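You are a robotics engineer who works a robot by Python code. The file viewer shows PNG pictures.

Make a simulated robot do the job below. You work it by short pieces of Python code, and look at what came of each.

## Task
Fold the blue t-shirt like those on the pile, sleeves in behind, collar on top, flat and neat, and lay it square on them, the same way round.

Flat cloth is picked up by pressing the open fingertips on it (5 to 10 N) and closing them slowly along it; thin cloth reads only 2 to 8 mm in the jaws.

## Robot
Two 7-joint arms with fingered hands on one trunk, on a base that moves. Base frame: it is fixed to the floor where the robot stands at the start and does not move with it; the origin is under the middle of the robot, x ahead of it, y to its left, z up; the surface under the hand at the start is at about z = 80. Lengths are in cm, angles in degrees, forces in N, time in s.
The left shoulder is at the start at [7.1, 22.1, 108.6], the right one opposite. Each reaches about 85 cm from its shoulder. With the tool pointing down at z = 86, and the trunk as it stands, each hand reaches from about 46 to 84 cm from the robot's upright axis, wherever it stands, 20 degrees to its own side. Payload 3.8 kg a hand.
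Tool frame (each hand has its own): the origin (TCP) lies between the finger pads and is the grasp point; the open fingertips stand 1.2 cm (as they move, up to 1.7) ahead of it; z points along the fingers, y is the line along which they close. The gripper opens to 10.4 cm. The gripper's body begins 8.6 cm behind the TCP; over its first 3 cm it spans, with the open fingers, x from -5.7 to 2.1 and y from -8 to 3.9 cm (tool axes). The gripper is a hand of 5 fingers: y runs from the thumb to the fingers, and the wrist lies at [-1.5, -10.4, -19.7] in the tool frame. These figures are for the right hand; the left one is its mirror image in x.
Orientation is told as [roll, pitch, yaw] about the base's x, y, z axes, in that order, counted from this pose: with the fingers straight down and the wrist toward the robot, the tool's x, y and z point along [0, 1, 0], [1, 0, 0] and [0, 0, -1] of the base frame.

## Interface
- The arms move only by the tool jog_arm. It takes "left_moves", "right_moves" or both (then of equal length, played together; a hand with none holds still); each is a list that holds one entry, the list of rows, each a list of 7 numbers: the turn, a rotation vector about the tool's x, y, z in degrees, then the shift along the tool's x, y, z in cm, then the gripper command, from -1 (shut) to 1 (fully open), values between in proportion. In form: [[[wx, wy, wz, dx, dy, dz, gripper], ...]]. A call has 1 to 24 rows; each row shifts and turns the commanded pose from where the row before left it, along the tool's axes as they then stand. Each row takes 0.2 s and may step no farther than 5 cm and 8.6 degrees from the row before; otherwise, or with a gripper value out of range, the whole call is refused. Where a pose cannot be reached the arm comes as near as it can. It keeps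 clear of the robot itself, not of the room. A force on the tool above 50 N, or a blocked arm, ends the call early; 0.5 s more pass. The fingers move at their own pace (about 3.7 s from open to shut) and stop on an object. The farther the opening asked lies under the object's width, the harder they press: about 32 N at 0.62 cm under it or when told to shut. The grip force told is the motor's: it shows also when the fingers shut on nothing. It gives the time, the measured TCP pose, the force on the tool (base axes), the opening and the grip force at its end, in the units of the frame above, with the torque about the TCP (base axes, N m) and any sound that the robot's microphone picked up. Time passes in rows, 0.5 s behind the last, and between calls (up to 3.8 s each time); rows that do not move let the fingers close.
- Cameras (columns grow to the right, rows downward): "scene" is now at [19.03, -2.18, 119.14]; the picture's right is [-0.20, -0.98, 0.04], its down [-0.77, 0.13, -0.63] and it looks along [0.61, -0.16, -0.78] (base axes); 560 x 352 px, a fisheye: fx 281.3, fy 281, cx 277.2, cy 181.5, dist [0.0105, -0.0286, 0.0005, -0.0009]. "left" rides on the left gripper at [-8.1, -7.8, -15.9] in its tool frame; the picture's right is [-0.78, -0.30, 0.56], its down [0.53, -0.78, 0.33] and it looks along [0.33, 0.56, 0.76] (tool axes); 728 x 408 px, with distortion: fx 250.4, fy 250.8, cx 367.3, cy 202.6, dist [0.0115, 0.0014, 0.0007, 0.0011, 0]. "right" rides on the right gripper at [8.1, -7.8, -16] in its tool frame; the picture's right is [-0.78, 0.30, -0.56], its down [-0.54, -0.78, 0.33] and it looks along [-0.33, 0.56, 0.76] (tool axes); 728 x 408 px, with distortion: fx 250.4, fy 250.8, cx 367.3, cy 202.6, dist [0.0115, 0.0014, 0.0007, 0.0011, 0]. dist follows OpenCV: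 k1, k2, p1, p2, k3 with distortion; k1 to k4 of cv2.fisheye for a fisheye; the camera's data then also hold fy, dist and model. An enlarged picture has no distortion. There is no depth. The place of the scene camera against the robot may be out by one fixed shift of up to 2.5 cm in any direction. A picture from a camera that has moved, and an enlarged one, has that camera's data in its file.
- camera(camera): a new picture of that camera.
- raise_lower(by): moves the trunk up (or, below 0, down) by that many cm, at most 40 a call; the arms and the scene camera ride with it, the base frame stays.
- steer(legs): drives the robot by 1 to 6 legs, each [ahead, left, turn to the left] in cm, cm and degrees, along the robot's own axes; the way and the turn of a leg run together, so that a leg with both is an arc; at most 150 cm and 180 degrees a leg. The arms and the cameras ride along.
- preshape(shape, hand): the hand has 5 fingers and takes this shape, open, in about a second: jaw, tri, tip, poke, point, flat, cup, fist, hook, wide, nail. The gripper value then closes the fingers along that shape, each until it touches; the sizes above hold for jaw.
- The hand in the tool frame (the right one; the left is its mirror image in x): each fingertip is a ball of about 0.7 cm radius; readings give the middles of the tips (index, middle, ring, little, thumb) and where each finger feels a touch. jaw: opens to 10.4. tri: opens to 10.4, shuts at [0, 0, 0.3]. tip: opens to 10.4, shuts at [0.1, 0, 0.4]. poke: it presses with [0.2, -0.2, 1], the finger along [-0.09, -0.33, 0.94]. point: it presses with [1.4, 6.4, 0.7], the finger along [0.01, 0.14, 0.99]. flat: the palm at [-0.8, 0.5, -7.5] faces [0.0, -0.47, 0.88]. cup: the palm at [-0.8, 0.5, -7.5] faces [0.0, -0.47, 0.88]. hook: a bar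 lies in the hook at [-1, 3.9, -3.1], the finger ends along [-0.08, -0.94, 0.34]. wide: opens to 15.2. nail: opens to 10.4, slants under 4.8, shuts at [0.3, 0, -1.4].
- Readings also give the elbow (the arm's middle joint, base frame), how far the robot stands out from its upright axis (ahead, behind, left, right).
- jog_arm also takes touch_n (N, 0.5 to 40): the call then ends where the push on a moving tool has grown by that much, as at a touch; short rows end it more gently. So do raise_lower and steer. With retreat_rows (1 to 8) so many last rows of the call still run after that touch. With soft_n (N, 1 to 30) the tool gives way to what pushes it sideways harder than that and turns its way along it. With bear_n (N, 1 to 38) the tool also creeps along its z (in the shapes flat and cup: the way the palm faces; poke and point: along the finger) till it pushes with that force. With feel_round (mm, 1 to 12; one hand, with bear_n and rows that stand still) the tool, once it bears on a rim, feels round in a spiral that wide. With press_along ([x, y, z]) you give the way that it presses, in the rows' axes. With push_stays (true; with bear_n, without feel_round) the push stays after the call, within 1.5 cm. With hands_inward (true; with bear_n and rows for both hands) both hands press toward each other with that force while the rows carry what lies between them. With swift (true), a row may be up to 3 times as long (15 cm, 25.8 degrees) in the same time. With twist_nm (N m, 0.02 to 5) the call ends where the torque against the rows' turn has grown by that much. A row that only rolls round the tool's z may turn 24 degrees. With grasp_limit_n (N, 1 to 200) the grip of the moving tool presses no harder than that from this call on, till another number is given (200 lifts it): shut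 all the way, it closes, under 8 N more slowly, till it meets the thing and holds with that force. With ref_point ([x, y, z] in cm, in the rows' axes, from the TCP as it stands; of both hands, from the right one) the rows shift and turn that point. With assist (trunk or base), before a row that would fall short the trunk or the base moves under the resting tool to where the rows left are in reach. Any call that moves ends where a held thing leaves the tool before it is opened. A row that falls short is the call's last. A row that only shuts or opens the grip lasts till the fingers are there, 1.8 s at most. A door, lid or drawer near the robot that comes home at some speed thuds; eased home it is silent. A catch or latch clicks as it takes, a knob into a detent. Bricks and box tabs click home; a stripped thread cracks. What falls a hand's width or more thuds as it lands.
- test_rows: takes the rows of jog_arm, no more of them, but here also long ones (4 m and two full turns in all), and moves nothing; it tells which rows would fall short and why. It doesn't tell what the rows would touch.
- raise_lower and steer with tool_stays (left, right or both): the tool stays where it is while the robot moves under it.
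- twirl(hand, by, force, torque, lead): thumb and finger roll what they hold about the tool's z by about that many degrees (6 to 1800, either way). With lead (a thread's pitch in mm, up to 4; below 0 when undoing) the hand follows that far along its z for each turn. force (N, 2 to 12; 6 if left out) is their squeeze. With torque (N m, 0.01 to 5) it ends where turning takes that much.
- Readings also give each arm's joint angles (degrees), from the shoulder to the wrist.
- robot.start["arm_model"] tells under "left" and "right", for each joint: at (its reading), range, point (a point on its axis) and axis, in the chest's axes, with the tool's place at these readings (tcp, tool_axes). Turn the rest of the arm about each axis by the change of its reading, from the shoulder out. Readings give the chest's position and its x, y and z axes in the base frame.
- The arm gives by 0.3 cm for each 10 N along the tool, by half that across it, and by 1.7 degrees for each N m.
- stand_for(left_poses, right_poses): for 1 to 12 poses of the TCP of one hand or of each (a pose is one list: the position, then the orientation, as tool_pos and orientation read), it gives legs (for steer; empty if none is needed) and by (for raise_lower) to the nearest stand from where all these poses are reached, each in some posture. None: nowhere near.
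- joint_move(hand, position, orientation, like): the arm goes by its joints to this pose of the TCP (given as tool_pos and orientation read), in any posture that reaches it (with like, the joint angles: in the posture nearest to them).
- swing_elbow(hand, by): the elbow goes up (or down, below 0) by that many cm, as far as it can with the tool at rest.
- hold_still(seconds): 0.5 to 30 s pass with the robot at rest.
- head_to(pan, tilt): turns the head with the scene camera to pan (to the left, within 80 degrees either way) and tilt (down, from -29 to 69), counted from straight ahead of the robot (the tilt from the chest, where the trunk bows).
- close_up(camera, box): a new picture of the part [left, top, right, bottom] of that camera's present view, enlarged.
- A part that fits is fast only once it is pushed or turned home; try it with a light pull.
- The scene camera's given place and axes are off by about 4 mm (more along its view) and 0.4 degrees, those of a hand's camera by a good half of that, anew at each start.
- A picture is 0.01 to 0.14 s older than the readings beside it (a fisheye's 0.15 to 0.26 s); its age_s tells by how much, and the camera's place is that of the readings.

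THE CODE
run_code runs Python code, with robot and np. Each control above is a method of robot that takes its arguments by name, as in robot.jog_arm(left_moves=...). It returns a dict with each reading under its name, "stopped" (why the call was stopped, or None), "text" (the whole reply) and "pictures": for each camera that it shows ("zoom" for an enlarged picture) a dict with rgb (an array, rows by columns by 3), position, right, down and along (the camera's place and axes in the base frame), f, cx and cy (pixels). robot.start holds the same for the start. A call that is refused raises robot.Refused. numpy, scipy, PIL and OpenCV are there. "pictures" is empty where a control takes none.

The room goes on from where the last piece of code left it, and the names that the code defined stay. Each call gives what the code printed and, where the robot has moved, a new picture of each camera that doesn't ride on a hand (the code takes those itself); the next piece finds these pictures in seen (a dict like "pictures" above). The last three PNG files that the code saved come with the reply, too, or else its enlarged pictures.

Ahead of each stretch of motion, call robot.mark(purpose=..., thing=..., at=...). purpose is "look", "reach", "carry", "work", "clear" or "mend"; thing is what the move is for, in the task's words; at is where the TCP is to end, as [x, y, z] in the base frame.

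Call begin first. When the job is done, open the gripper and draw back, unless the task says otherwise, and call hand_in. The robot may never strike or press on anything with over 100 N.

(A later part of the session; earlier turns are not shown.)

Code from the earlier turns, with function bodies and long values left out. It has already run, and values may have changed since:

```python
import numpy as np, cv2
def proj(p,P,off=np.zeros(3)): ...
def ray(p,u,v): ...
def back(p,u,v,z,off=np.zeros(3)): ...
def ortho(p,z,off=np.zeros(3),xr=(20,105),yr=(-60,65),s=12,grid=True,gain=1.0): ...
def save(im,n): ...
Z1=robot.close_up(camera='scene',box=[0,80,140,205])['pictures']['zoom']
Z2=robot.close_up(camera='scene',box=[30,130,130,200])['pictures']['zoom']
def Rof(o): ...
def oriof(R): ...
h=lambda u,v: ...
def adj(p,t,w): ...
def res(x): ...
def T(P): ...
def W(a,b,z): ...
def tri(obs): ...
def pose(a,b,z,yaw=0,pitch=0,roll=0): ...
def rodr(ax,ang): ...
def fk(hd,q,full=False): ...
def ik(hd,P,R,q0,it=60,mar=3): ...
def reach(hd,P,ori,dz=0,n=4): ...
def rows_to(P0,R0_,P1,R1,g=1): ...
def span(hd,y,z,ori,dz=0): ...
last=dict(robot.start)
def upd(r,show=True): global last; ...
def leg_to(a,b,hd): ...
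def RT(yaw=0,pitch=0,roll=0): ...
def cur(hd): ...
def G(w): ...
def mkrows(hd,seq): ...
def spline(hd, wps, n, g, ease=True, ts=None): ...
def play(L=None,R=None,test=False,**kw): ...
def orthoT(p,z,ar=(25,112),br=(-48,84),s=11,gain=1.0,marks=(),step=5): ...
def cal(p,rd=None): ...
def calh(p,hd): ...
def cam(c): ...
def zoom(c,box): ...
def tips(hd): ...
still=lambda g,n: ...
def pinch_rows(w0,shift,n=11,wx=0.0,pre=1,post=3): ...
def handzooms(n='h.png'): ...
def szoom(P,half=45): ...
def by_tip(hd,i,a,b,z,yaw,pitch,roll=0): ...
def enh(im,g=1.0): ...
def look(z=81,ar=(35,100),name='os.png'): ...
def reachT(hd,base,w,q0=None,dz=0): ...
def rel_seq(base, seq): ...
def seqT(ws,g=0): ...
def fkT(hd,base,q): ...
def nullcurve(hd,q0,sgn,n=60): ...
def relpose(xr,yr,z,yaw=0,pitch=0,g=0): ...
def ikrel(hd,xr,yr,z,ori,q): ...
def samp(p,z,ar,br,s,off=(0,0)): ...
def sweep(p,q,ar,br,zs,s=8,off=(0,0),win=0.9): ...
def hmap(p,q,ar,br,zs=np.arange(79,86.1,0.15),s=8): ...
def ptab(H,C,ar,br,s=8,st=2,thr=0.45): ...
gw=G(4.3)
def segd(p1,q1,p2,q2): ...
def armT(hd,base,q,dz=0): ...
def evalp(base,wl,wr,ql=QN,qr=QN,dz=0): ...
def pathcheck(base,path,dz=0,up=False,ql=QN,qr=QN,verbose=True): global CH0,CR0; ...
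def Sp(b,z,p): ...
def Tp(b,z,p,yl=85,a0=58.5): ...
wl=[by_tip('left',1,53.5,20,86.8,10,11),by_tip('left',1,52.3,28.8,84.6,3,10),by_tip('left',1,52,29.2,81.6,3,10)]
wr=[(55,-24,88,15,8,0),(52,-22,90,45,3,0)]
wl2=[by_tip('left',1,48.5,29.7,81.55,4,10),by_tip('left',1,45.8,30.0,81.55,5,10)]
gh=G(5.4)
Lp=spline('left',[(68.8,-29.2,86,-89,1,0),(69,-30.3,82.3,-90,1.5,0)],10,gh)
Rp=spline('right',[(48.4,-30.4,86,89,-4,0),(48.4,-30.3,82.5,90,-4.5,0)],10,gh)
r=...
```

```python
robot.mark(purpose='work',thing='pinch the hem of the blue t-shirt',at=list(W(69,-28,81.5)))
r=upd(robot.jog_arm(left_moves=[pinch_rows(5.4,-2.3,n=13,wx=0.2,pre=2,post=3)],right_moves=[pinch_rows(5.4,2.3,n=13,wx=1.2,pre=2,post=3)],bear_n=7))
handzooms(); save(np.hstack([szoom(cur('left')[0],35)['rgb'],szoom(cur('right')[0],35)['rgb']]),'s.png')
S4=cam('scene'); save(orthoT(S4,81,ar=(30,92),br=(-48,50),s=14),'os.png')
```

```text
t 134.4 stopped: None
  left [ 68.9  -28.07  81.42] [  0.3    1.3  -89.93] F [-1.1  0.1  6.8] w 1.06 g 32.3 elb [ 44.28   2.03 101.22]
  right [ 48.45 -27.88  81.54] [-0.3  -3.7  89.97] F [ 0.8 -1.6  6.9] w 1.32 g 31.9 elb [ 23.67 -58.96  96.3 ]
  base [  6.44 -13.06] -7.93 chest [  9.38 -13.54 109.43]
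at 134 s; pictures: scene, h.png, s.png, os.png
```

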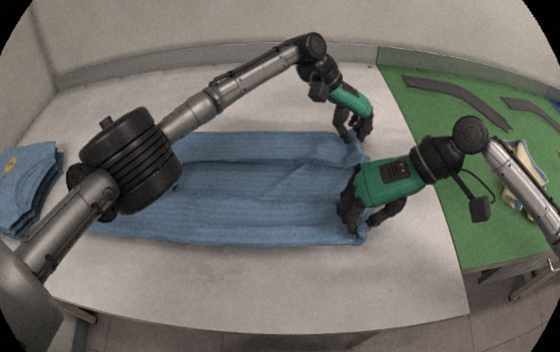

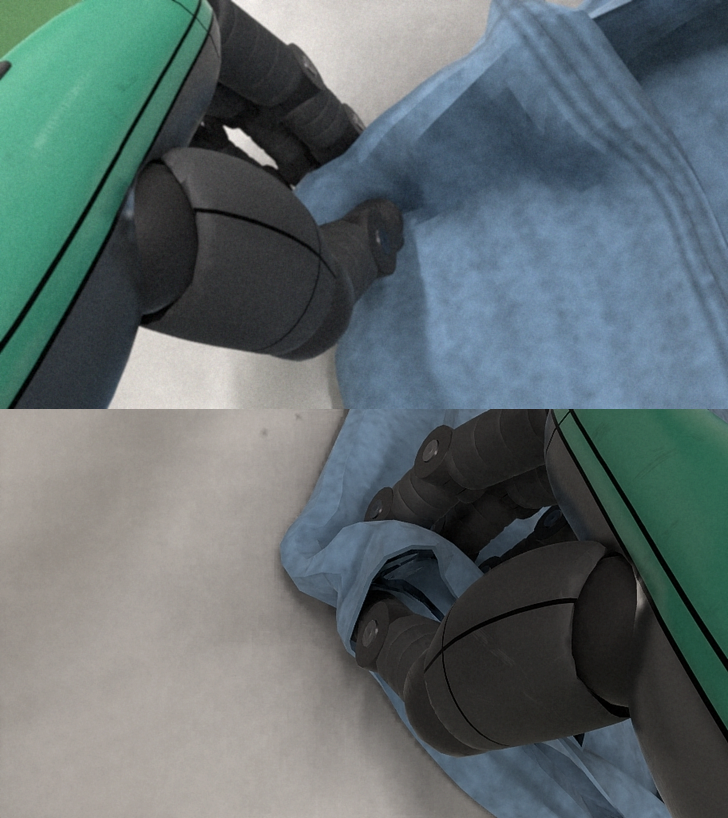

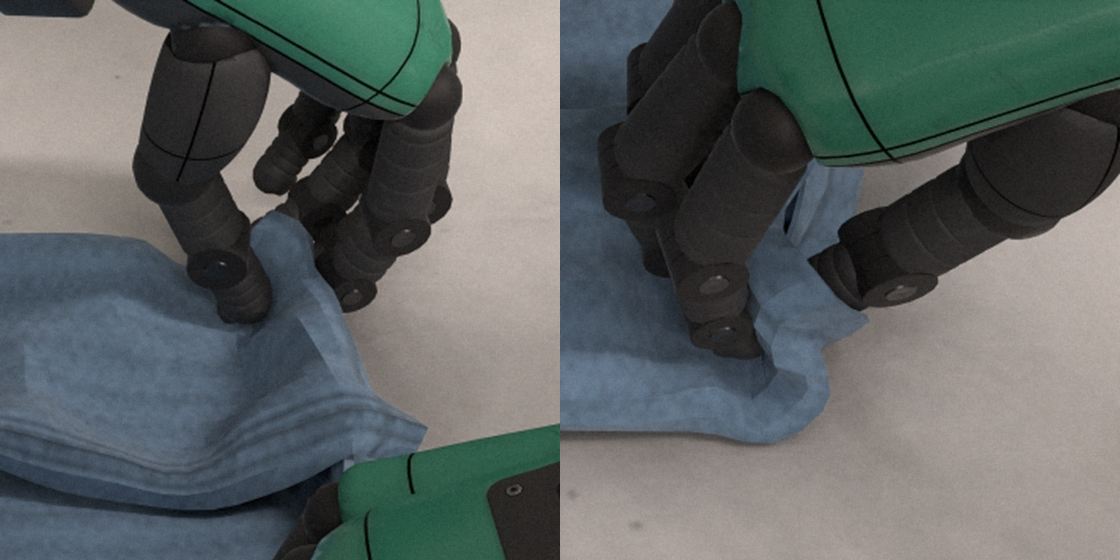

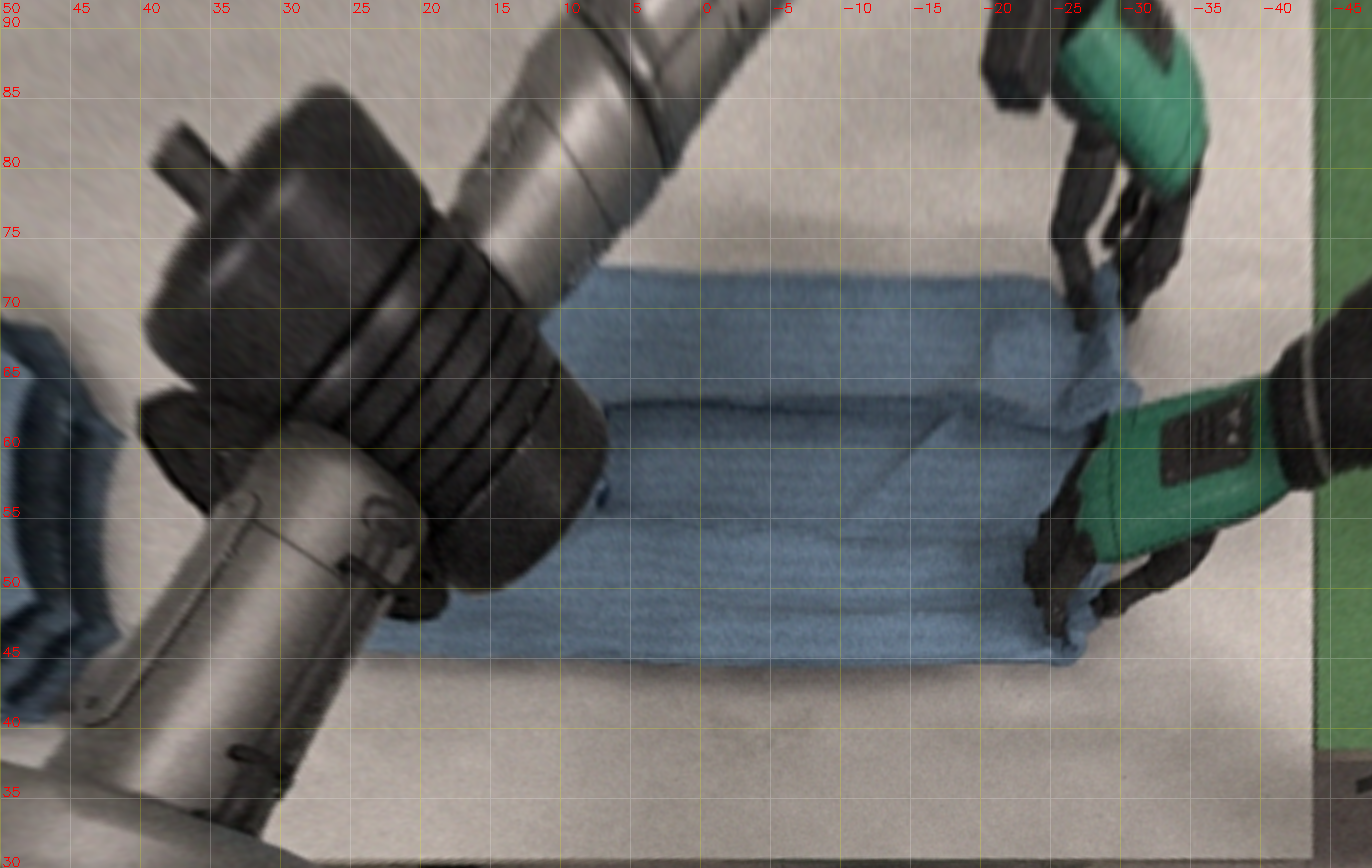

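```python
robot.mark(purpose='work',thing='fold the blue t-shirt in half, hem to shoulders',at=list(W(69,30,85)))
pts=[(-22,9,2),(-13,19,8),(-5,25,14),(2,26.5,20)]
wl=[(69,b,81.5+h_,-90,-p,0) for b,h_,p in pts]; wr=[(48.3,b,81.5+h_,90,p,0) for b,h_,p in pts]
ts=[.26,.58,.82,1]
Lp=spline('left',wl,22,-1,ts=ts); Rp=spline('right',wr,22,-1,ts=ts)
r=play(Lp,Rp,test=True)
if 'every row is in reach' in r['text']:
    play(Lp,Rp)
    L1=cam('left');R1=cam('right')
    save(np.vstack([np.clip(L1['rgb']*1.4,0,255).astype(np.uint8),np.clip(R1['rgb']*1.3,0,255).astype(np.uint8)]),'h.png')
    print(last['left_joint angles'],last['right_joint angles'])
```

```text
every row is in reach
left fingertips at the last pose, as now bent (base frame): [[65.8, -21.3, 108.0], [67.1, -21.4, 107.9], [68.7, -21.5, 108.0], [70.3, -21.6, 109.2], [66.4, -19.7, 107.8]]
right fingertips at the last pose, as now bent (base frame): [[46.2, -11.6, 106.6], [48.0, -12.1, 106.6], [49.6, -13.0, 107.0], [51.2, -12.9, 108.1], [46.4, -13.1, 107.6]]
t 139.4 stopped: None
  left [ 69.25   1.96 107.74] [ -0.2  -19.5  -90.03] F [-0.6  0.4 -0.2] w 0.73 g 31.2 elb [ 42.34  21.69 106.7 ]
  right [ 48.42   2.13 107.48] [ 0.1  20.4  90.07] F [0.5 0.1 0.2] w 0.69 g 31.5 elb [ 36.41 -29.19 119.79]
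  base [  6.44 -13.07] -7.93 chest [  9.56 -13.57 109.29]
[92.4, 40.2, -37.1, 57.9, 110.1, -99.3, -56.6] [125.4, -15.4, -77.9, 57.9, 112.1, -90.5, -19.4]
at 140 s; pictures: scene, h.png
```

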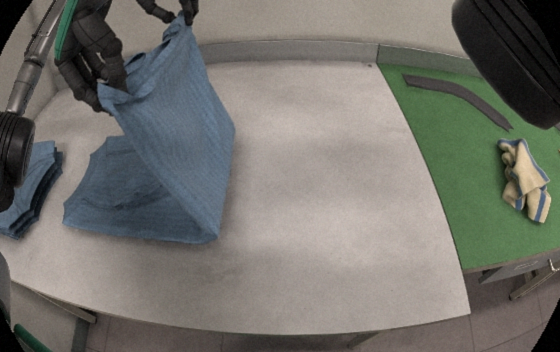

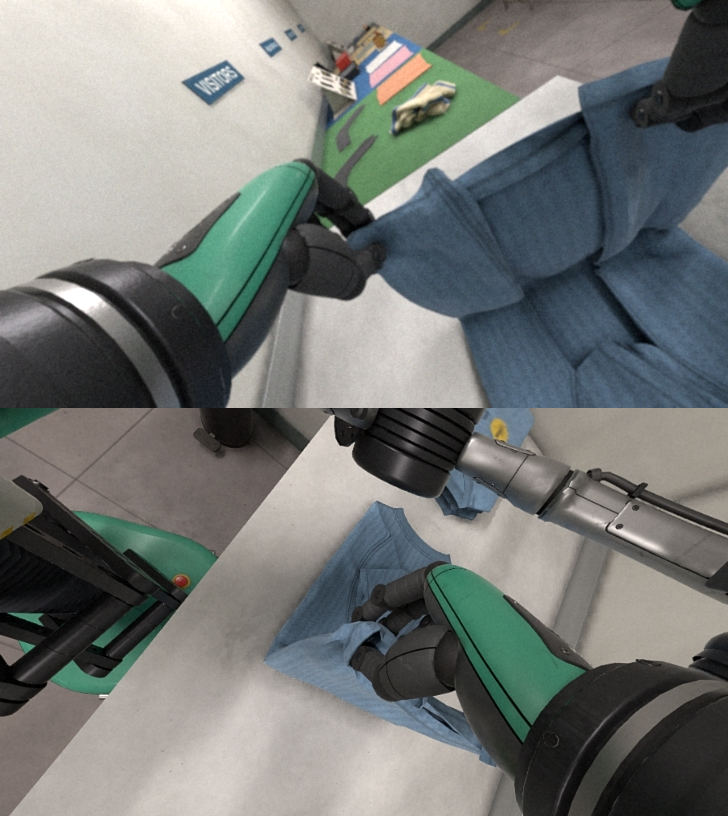

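```python
S4=cam('scene'); o1=orthoT(S4,80.8,ar=(35,80),br=(-20,55),s=14)
r=upd(robot.steer(legs=[leg_to(7,13,-4)],tool_stays='both'))
S5=cam('scene'); o2=orthoT(S5,80.8,ar=(35,80),br=(-20,55),s=14); save(np.vstack([o1,o2]),'os.png')
print(last['left_joint angles'],last['right_joint angles'])
ZP1=szoom(W(56,61,83),75); save(ZP1['rgb'],'s.png'); print(T(ZP1['position']))
```

```text
t 146.0 stopped: None
  left [ 69.38   2.5  107.73] [ -0.3  -19.8  -90.23] F [-0.6  0.5 -0.6] w 0.73 g 31.9 elb [ 45.27  34.24 109.09]
  right [ 48.53   2.79 107.47] [ 0.4  20.6  90.17] F [ 0.6 -0.2  0.1] w 0.69 g 31.8 elb [ 35.11 -26.16 116.01]
  base [ 6.74 13.91] -4.33 chest [ 10.36  13.44 109.42]
[99.4, 7.0, -47.5, 47.6, 100.6, -80.0, -47.2] [117.5, 37.1, -72.7, 101.4, 115.6, -97.9, -22.6]
[ 25.38  12.92 120.66]
at 147 s; pictures: scene, os.png, s.png
```

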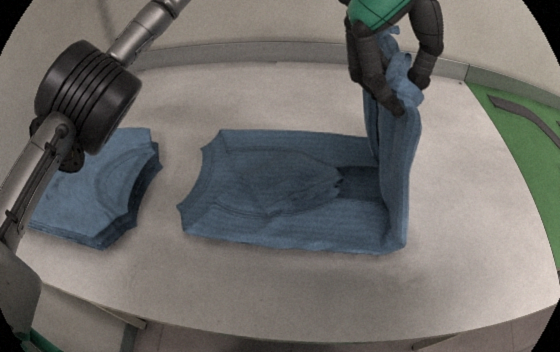

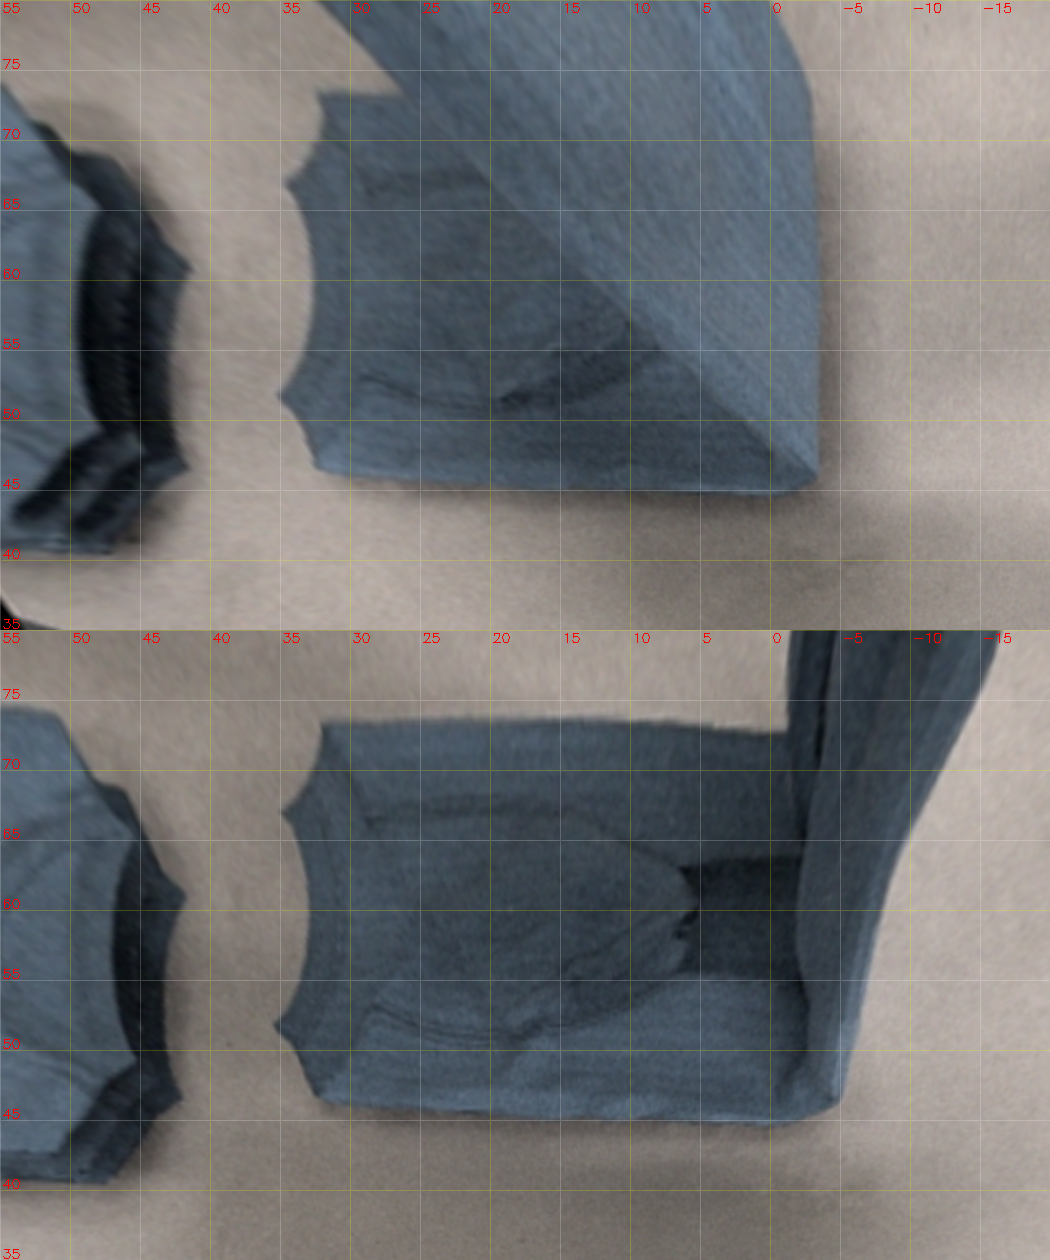

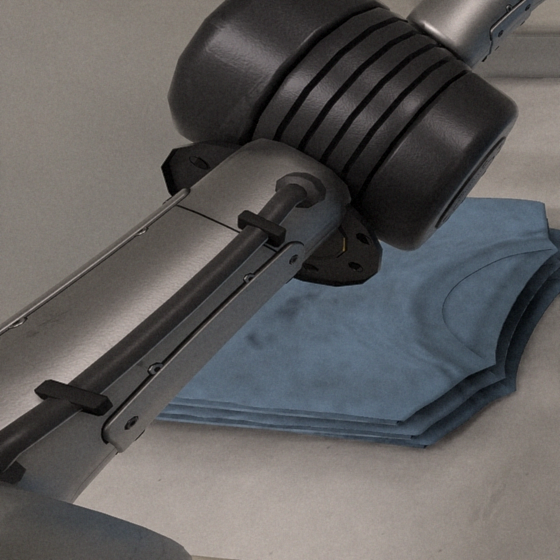

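```python
pts=[(11,20.5,26,0.3),(18.5,12.5,32,0.6),(23.8,4.5,36,0.8)]
wl=[(69.2+d,b,81.5+h_,-90,-p,0) for b,h_,p,d in pts]; wr=[(48.4+d,b,81.5+h_,90,p,0) for b,h_,p,d in pts]
ts=[.32,.68,1]
Lp=spline('left',wl,18,-1,ts=ts); Rp=spline('right',wr,18,-1,ts=ts)
r=play(Lp,Rp,test=True)
if 'every row is in reach' in r['text']:
    play(Lp,Rp)
    L1=cam('left');R1=cam('right')
    save(np.vstack([np.clip(L1['rgb']*1.4,0,255).astype(np.uint8),np.clip(R1['rgb']*1.3,0,255).astype(np.uint8)]),'h.png')
    Zs=szoom(W(58,16,82),130); save(Zs['rgb'],'s.png')
    S5=cam('scene'); save(orthoT(S5,81.5,ar=(35,85),br=(-15,55),s=16,gain=1.3),'os.png')
```

```text
every row is in reach
left fingertips at the last pose, as now bent (base frame): [[73.1, -0.6, 86.5], [74.5, -0.7, 86.5], [76.2, -0.7, 86.4], [77.9, -0.5, 87.5], [73.8, 0.9, 86.1]]
right fingertips at the last pose, as now bent (base frame): [[53.0, 8.4, 84.9], [55.3, 7.7, 84.8], [56.8, 7.0, 85.5], [58.5, 7.3, 86.5], [53.5, 7.2, 86.1]]
t 151.8 stopped: None
  left [69.91 23.73 85.98] [  0.1  -36.1  -90.13] F [-0.7  0.2 -0.3] w 0.73 g 31.9 elb [38.68 47.01 94.5 ]
  right [49.2  23.73 86.  ] [ 0.   35.7  89.97] F [ 0.2 -0.2  0.3] w 0.66 g 32.2 elb [ 41.59  -4.86 109.4 ]
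  base [ 6.74 13.91] -4.43 chest [ 10.33  13.38 109.47]
at 152 s; pictures: scene, h.png, s.png, os.png
```

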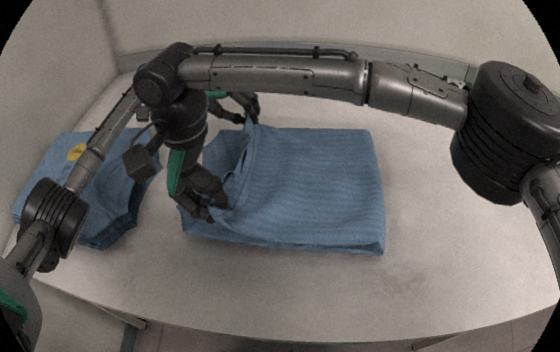

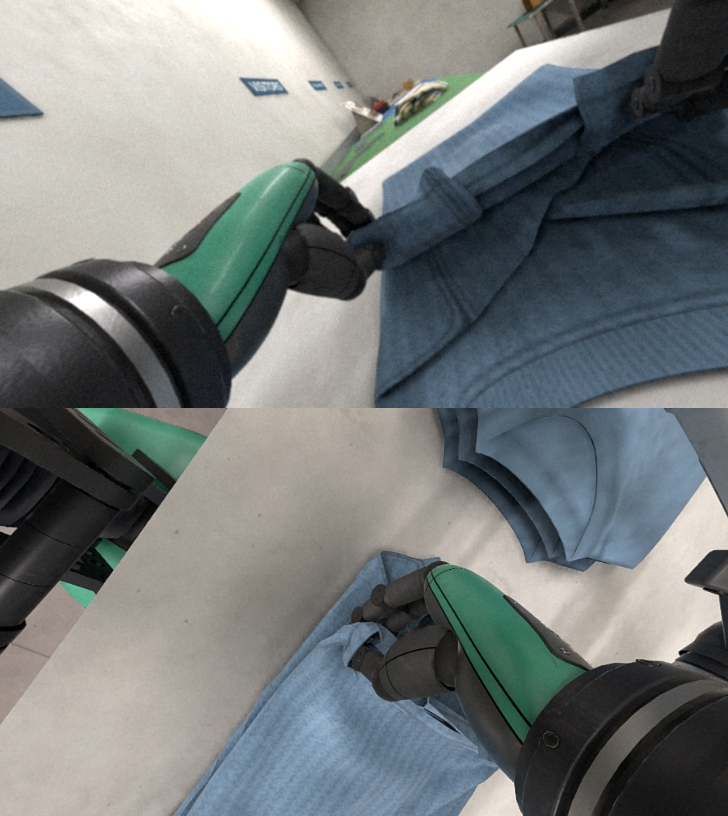

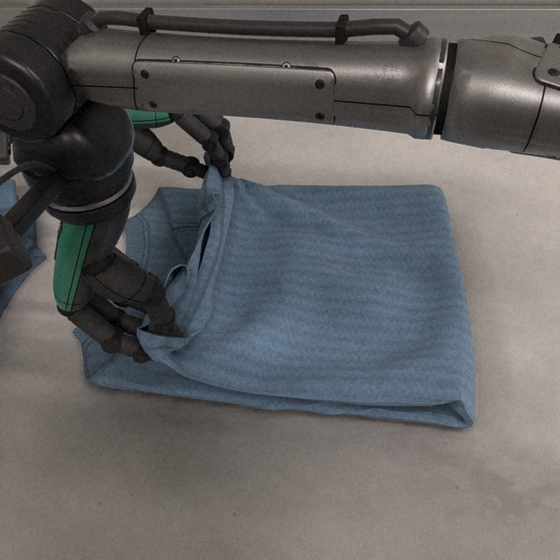

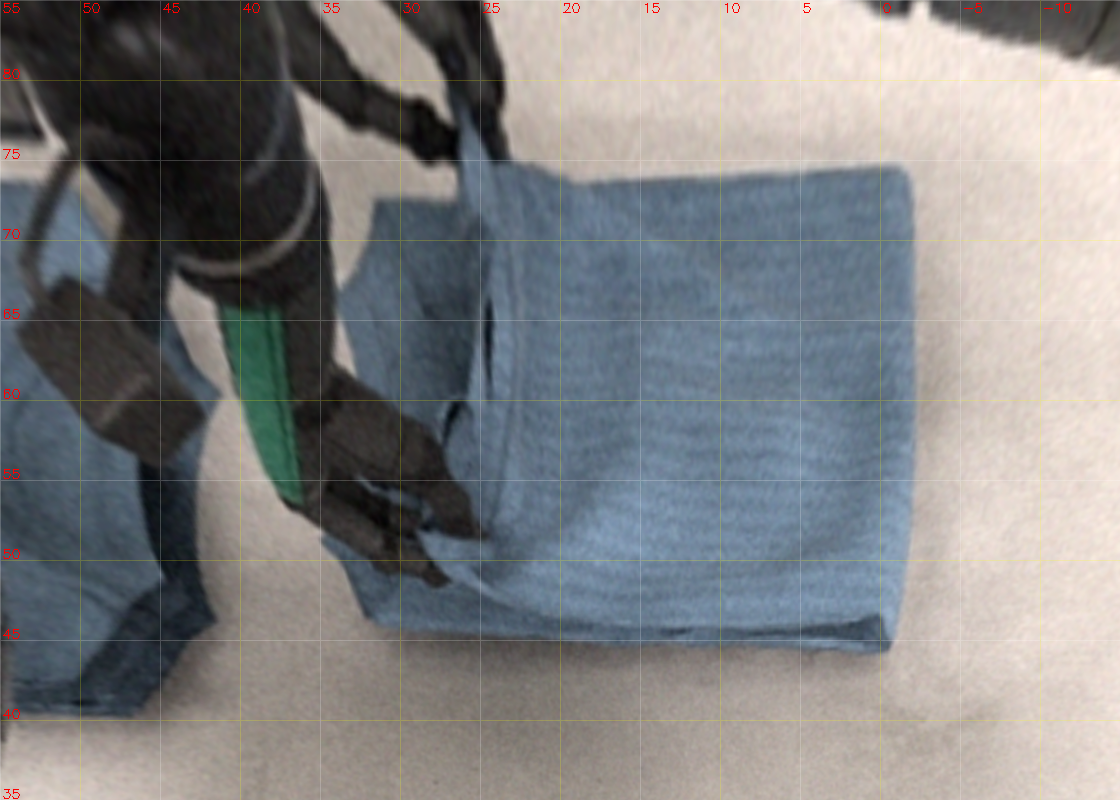

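```python
play(spline('left',[(70,24.8,85.0,-90,-38,0)],3,-1),spline('right',[(49.2,24.8,84.6,90,42,0)],3,-1))
robot.mark(purpose='clear',thing='hem of the blue t-shirt',at=list(W(70,32,88)))
gs=[G(min(4.3,0.5*(i+1)+0.6)) for i in range(13)]
Lp=spline('left',[(70,26.5,85.3,-90,-30,0),(70,30.5,85.3,-90,-22,0),(69.5,33,88.5,-88,-15,0)],13,gs,ease=False,ts=[.38,.72,1])
Rp=spline('right',[(49.2,27,85.0,90,32,0),(49.2,31.5,85.2,90,22,0),(49.2,33.5,88.5,90,15,0)],13,gs,ease=False,ts=[.38,.72,1])
r=play(Lp,Rp,test=True)
if 'every row is in reach' in r['text']:
    play(Lp,Rp)
    L1=cam('left');R1=cam('right')
    save(np.vstack([np.clip(L1['rgb']*1.4,0,255).astype(np.uint8),np.clip(R1['rgb']*1.3,0,255).astype(np.uint8)]),'h.png')
    Zs=szoom(W(58,16,82),125); save(Zs['rgb'],'s.png')
    S5=cam('scene'); save(orthoT(S5,82,ar=(35,85),br=(-15,55),s=16,gain=1.3),'os.png')
```

```text
t 153.0 stopped: None
  left [69.99 24.78 85.08] [ -0.4  -37.8  -89.93] F [-0.5  0.2 -0.1] w 0.73 g 32.0 elb [38.58 46.88 94.32]
  right [49.18 24.79 84.68] [-0.4  42.1  89.57] F [ 0.5 -0.1  0.5] w 0.66 g 32.2 elb [ 40.79  -1.14 108.09]
  base [ 6.74 13.91] -4.43 chest [ 10.33  13.37 109.46]
every row is in reach
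left fingertips at the last pose, as now bent (base frame): [[75.5, 8.2, 88.4], [77.0, 8.2, 88.5], [78.7, 8.3, 88.6], [80.3, 8.1, 89.9], [76.2, 9.9, 88.6]]
right fingertips at the last pose, as now bent (base frame): [[56.1, 18.1, 87.7], [58.4, 17.4, 87.6], [59.9, 16.4, 88.2], [61.5, 16.4, 89.3], [56.6, 16.5, 88.5]]
t 156.7 stopped: None
  left [69.48 32.97 88.43] [ -0.1  -15.3  -87.53] F [-0.3  0.3 -0.1] w 4.29 g 0.1 elb [38.09 51.63 98.8 ]
  right [49.01 33.51 88.4 ] [ 0.2  15.2  90.07] F [ 0.1 -0.2  0.3] w 4.22 g 0.2 elb [ 41.26  -2.87 108.01]
  base [ 6.74 13.91] -4.43 chest [ 10.36  13.36 109.36]
at 157 s; pictures: scene, h.png, s.png, os.png
```

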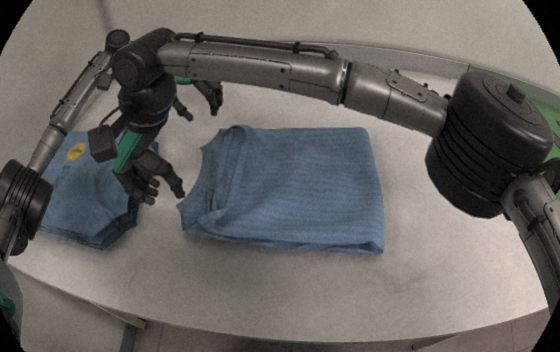

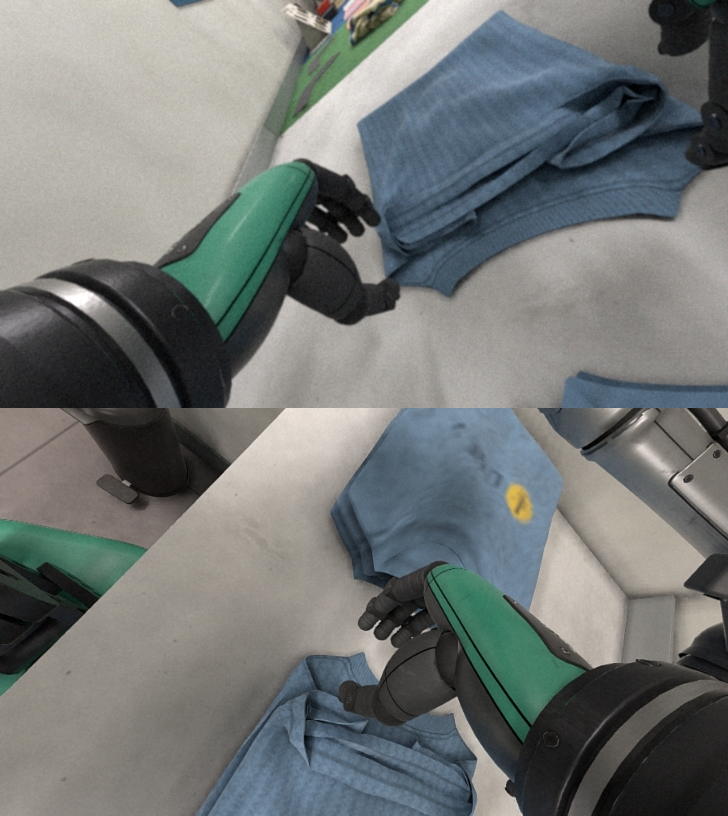

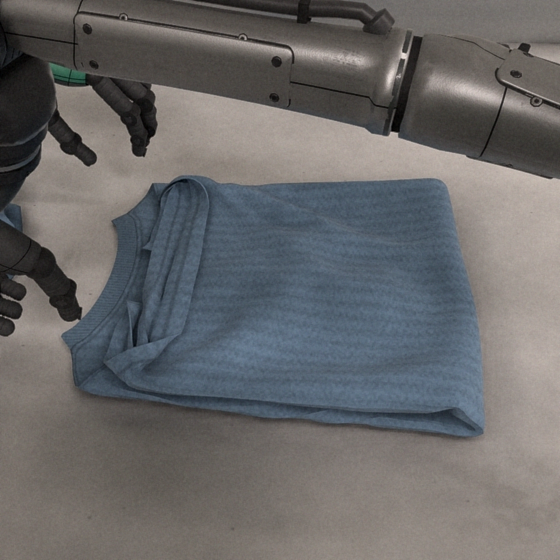

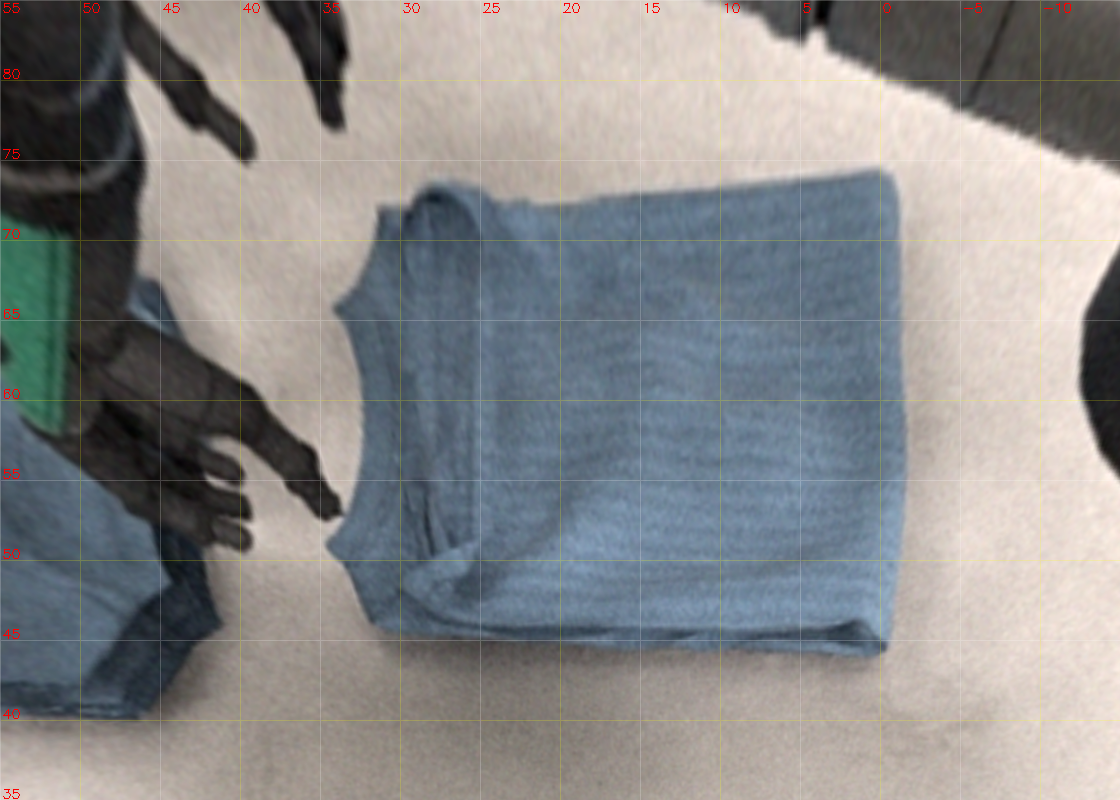

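```python
ZhL=zoom('left',[340,0,728,310]); ZhR=zoom('right',[190,230,500,408]); Zs=szoom(W(58,16,82),125)
H,C,bst=hmap(Zs,ZhL,(42,76),(-4,38),zs=np.arange(79.5,87,0.15)); print(bst); ptab(H,C,(42,76),(-4,38),thr=0.4)
ZpR=zoom('right',[310,0,700,260]); save(np.clip(ZpR['rgb']*1.3,0,255).astype(np.uint8),'h.png')
save(np.clip(ZhR['rgb']*1.3,0,255).astype(np.uint8),'h2.png')
R1=cam('right'); print(T(R1['position']))
save(np.hstack([orthoT(R1,84.1,ar=(35,80),br=(35,88),s=14,gain=1.3),orthoT(R1,80.3,ar=(35,115),br=(35,88),s=14,gain=1.3)[-630:]]),'o.png')
```

```text
(np.float32(0.2987237), np.float64(0.5999999999999996))
a\b    37   35   33   31   29   27   25   23   21   19   17   15   13   11    9    7    5    3    1   -1   -3
  75    .    .    .    .    .    .    .    .    .    .    .    .    .    .    .    .    .    .    .    .    .
  73    .    .    .    .    .    .    .    .    .    .    .    .    .    .    .    .    .    .    .  0.1    .
  71    .    .    .    .    .    .    .    .    .  2.4  2.8  2.8  3.0  3.1  3.3  3.4  3.6  3.7  3.7  2.2    .
  69    .    .  0.4  0.9    .  1.9 -0.2    .  3.1  3.4  3.1  2.4  2.4  0.3  0.6    .  5.1    .  3.6  0.1    .
  67    .    .    .  0.9  1.8  1.8  1.2  1.2  2.5  2.7    .  3.3    . -0.0 -0.2  2.2  0.7  3.0  1.8    .    .
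  65    .    .    .  0.9    .  1.8  1.2    .  2.1  2.5  5.8  0.6  3.3  3.3  3.4  3.6  2.4    .  1.8    .    .
  63    .    .    .    .  1.9  4.0  1.0  2.2  2.2  4.9  3.1  2.2  3.3  3.3  3.1  3.0  1.3 -0.5    .    .    .
  61    .    .    .  0.6  2.1  4.2  1.0  2.2  6.0  0.3  3.3  3.6  3.6  5.8  2.7  2.7  2.7  1.0 -0.5    .    .
  59    .    .    .  0.6  2.2  4.2  1.3  1.3  6.9  3.1  3.3  0.7  3.9    .  0.4  0.4    .  2.4    .  1.3    .
  57    .    .  0.4  0.6  2.1  2.2  1.3  2.7  2.8  2.8  5.7  3.7  1.9  0.1  0.1  0.1    . -0.2  2.4  1.3    .
  55    .    .    .    .    .  2.4  1.5    .  2.4    .  1.9  0.3  0.1 -0.0 -0.0  1.5  1.3  2.4    .    .    .
  53    .    .    .    .    .  3.7  2.7    .  2.2    .  1.9  0.1 -0.0 -0.0  2.1    .  2.4  2.5    .    .    .
  51    .    .  0.7  1.8  2.1    .    .    .  6.9  0.4  4.8  5.7  2.1  2.1  2.1  2.2  2.4    . -0.0    .    .
  49    .    .    .    .    .    .    .    .  2.1  2.1  3.6  5.5  5.4  2.1  5.5  5.7 -0.2 -0.0  1.5    .    .
  47    .    .    .    .    .    .    .  3.3  2.2  0.4    .    . -0.2 -0.2 -0.2  5.8  0.1    .    .    .    .
  45    .    .    .    .    .    .    .    .    .  1.5  1.3  1.3    .  1.3  1.5  1.6  1.6  0.4    .    .    .
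  43    .    .    .    .    .    .    .    .    .    .    .    .    .    .    .    .    .    .    .    .    .
[ 41.09  29.86 105.76]
at 157 s; pictures: h.png, h2.png, o.png
```

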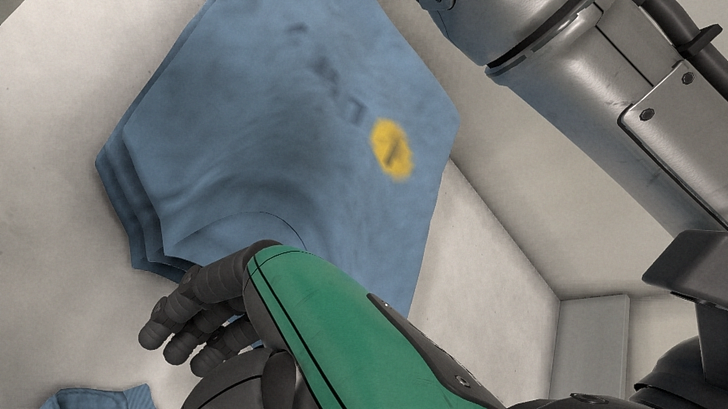

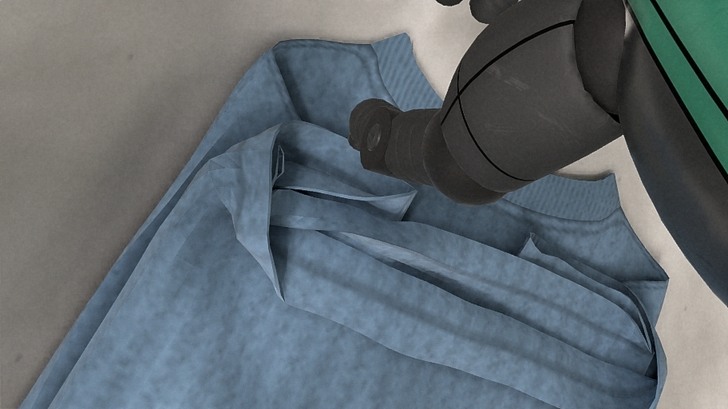

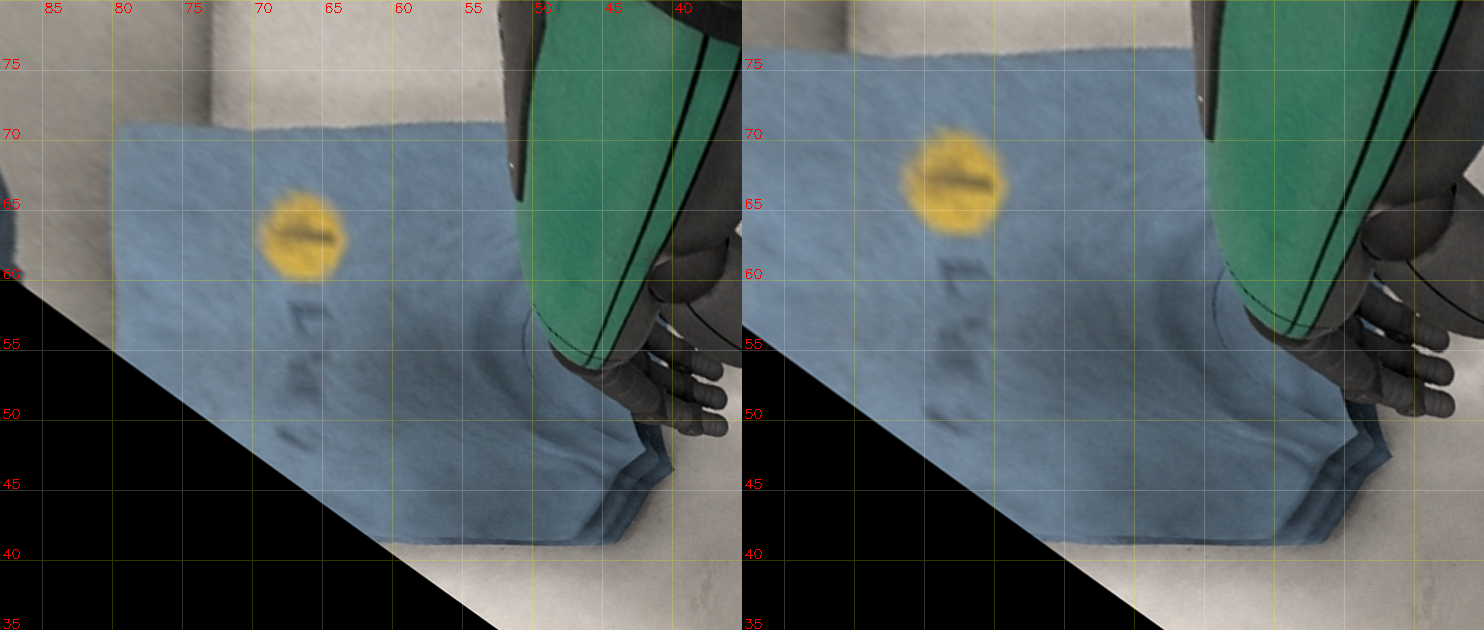

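```python
Z1c=cal(Z1,robot.start); Z2c=cal(Z2,robot.start)
for nm,o in [('far-left',[(Z1c,289,207),(ZpR,459,120)]),('near shoulder',[(Z2c,232,337),(ZpR,123,127),(ZP1,402,421)]),('near collar',[(Z2c,392,274),(ZpR,163,252),(ZP1,495,364)]),('logo',[(Z1c,332,247),(ZpR,391,149)])]:
    P,e=tri(o); print(nm,T(P),np.array(e))
for z in (80.0,80.3): print('wall',z,T(back(ZpR,450,157,z)),T(back(ZpR,560,300,z)),T(back(Z1c,420,146,z)),T(back(Z1c,0,428,z)))
robot.mark(purpose='work',thing='smooth the hem of the blue t-shirt',at=list(W(50.5,34,85)))
gw=G(4.3)
wl=[by_tip('left',1,67,24,87.3,-90,4),by_tip('left',1,66.5,21.8,84.1,-90,12)]
wr=[by_tip('right',4,50.5,23,87.4,90,-3),by_tip('right',4,50.8,21.5,84.1,90,-12)]
wl2=[by_tip('left',1,66.5,26,83.8,-90,12),by_tip('left',1,66.5,30,83.2,-90,12),by_tip('left',1,66.5,32,84.6,-90,12)]
wr2=[by_tip('right',4,50.5,26,83.8,90,-12),by_tip('right',4,50.2,30,83.2,90,-12),by_tip('right',4,50.2,32,84.6,90,-12)]
Lp=spline('left',wl,9,gw,ts=[.62,1]); Rp=spline('right',wr,9,gw,ts=[.62,1])
r=play(Lp+seqT(wl2,gw),Rp+seqT(wr2,gw),test=True)
if 'every row is in reach' in r['text']:
    play(Lp,Rp); ts=[.42,.8,1]
    play(spline('left',wl2,11,gw,ts=ts),spline('right',wr2,11,gw,ts=ts))
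    Zs=szoom(W(58,16,82),125); save(Zs['rgb'],'s.png')
    L1=cam('left');R1=cam('right')
    save(np.vstack([np.clip(L1['rgb']*1.4,0,255).astype(np.uint8),np.clip(R1['rgb']*1.3,0,255).astype(np.uint8)]),'h.png')
    S5=cam('scene'); save(orthoT(S5,82,ar=(35,85),br=(-15,55),s=16,gain=1.3),'os.png')
```

```text
far-left [77.03 88.51 79.77] [0.08 0.08]
near shoulder [41.4  47.07 84.53] [0.33 0.08 0.41]
near collar [47.64 42.32 83.91] [0.18 0.27 0.43]
logo [63.8  67.77 83.38] [0.19 0.19]
wall 80.0 [77.05 81.23 80.  ] [110.05  80.66  80.  ] [100.17  82.43  80.  ] [35.13 81.88 80.  ]
wall 80.3 [76.63 80.63 80.3 ] [109.25  80.06  80.3 ] [99.56 81.84 80.3 ] [35.   81.29 80.3 ]
every row is in reach
left fingertips at the last pose, as now bent (base frame): [[71.5, 10.4, 84.6], [73.1, 9.8, 84.6], [74.6, 9.2, 84.8], [75.9, 8.2, 86.1], [73.9, 15.5, 85.9]]
right fingertips at the last pose, as now bent (base frame): [[58.9, 20.3, 85.7], [60.6, 19.8, 85.7], [62.1, 19.2, 86.1], [63.6, 18.7, 87.3], [57.7, 14.8, 84.6]]
t 159.0 stopped: None
  left [65.32 24.53 84.97] [  0.5   12.   -90.03] F [-0.2  0.2 -0.4] w 4.29 g 0.0 elb [40.1  48.75 99.1 ]
  right [50.78 24.3  84.96] [  0.2  -11.9   89.87] F [0.1 0.1 0.3] w 4.22 g 0.1 elb [ 38.49 -19.77 100.2 ]
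  base [ 6.74 13.91] -4.43 chest [ 10.33  13.36 109.4 ]
t 161.5 stopped: None
  left [65.39 34.8  85.54] [  0.    12.4  -90.03] F [-0.1  0.4 -0.4] w 4.29 g 0.0 elb [37.25 53.26 99.89]
  right [50.14 34.82 85.43] [  0.1  -12.1   90.27] F [-0.1 -0.1  0. ] w 4.22 g 0.1 elb [ 40.7  -10.52 100.7 ]
  base [ 6.74 13.91] -4.43 chest [ 10.33  13.37 109.44]
at 162 s; pictures: scene, s.png, h.png, os.png
```

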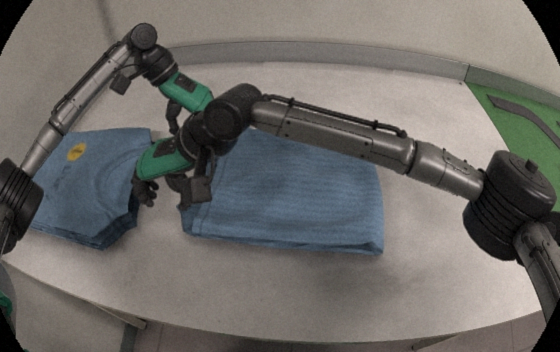

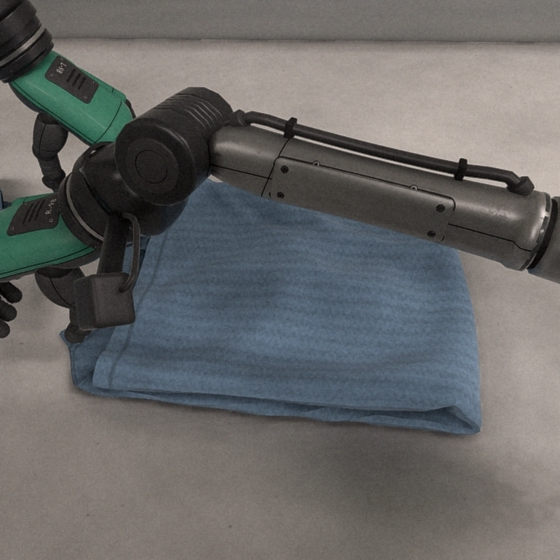

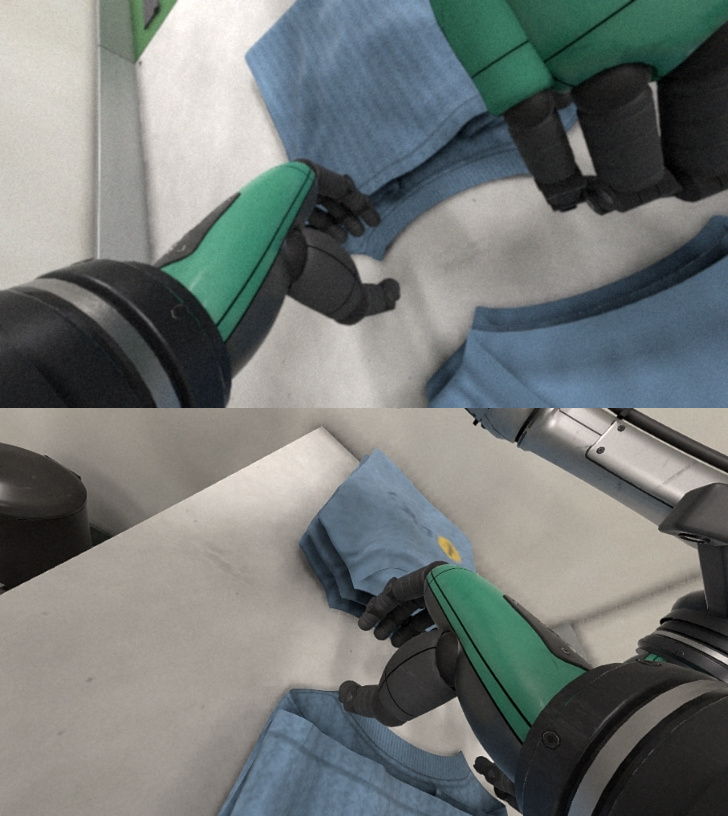

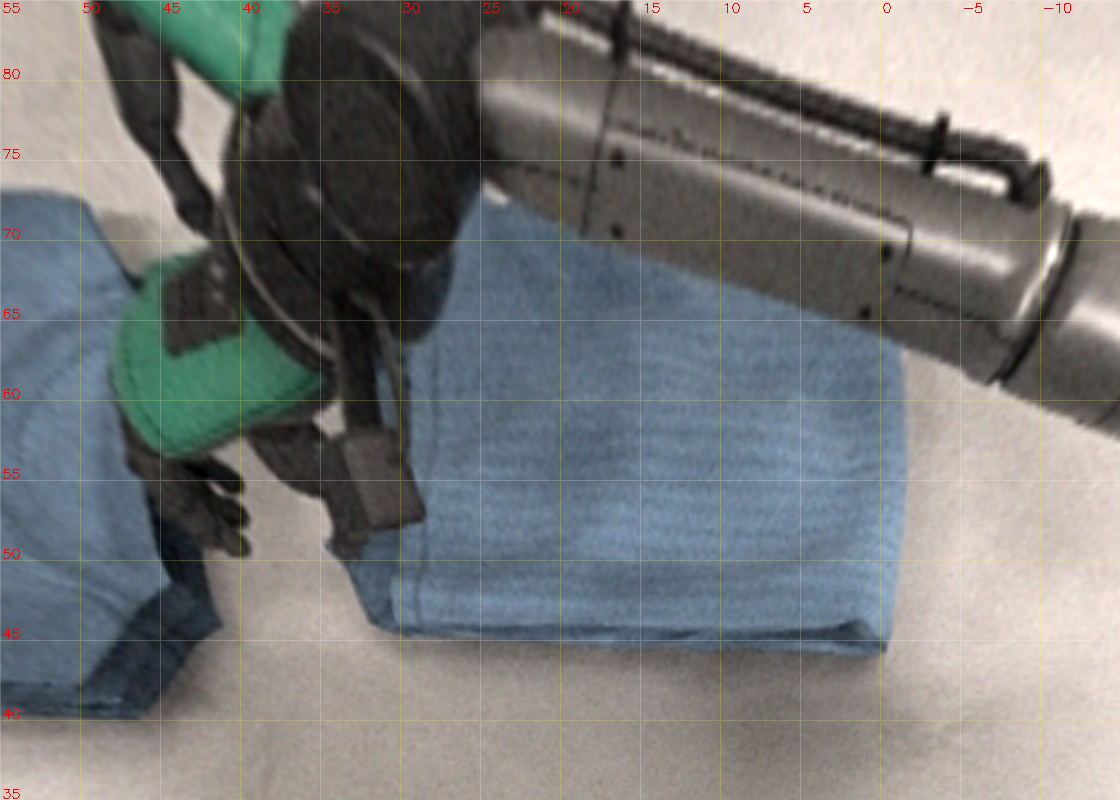

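```python
R1=cam('right'); Zc_=zoom('right',[280,0,500,160]); save(np.clip(Zc_['rgb']*1.3,0,255).astype(np.uint8),'h.png')
Zb_=zoom('right',[0,0,240,220]); save(np.clip(Zb_['rgb']*1.8,0,255).astype(np.uint8),'h2.png')
print(T(R1['position']),T(back(R1,322,20,80.3)),T(back(R1,0,188,80.3)))
Zf=zoom('scene',[0,215,330,352]); save(np.clip(Zf['rgb']*2.0,0,255).astype(np.uint8),'s.png')
```

```text
[42.21 23.64 99.18] [32.74 79.34 80.3 ] [31.83 29.77 80.3 ]
at 162 s; pictures: h.png, h2.png, s.png
```

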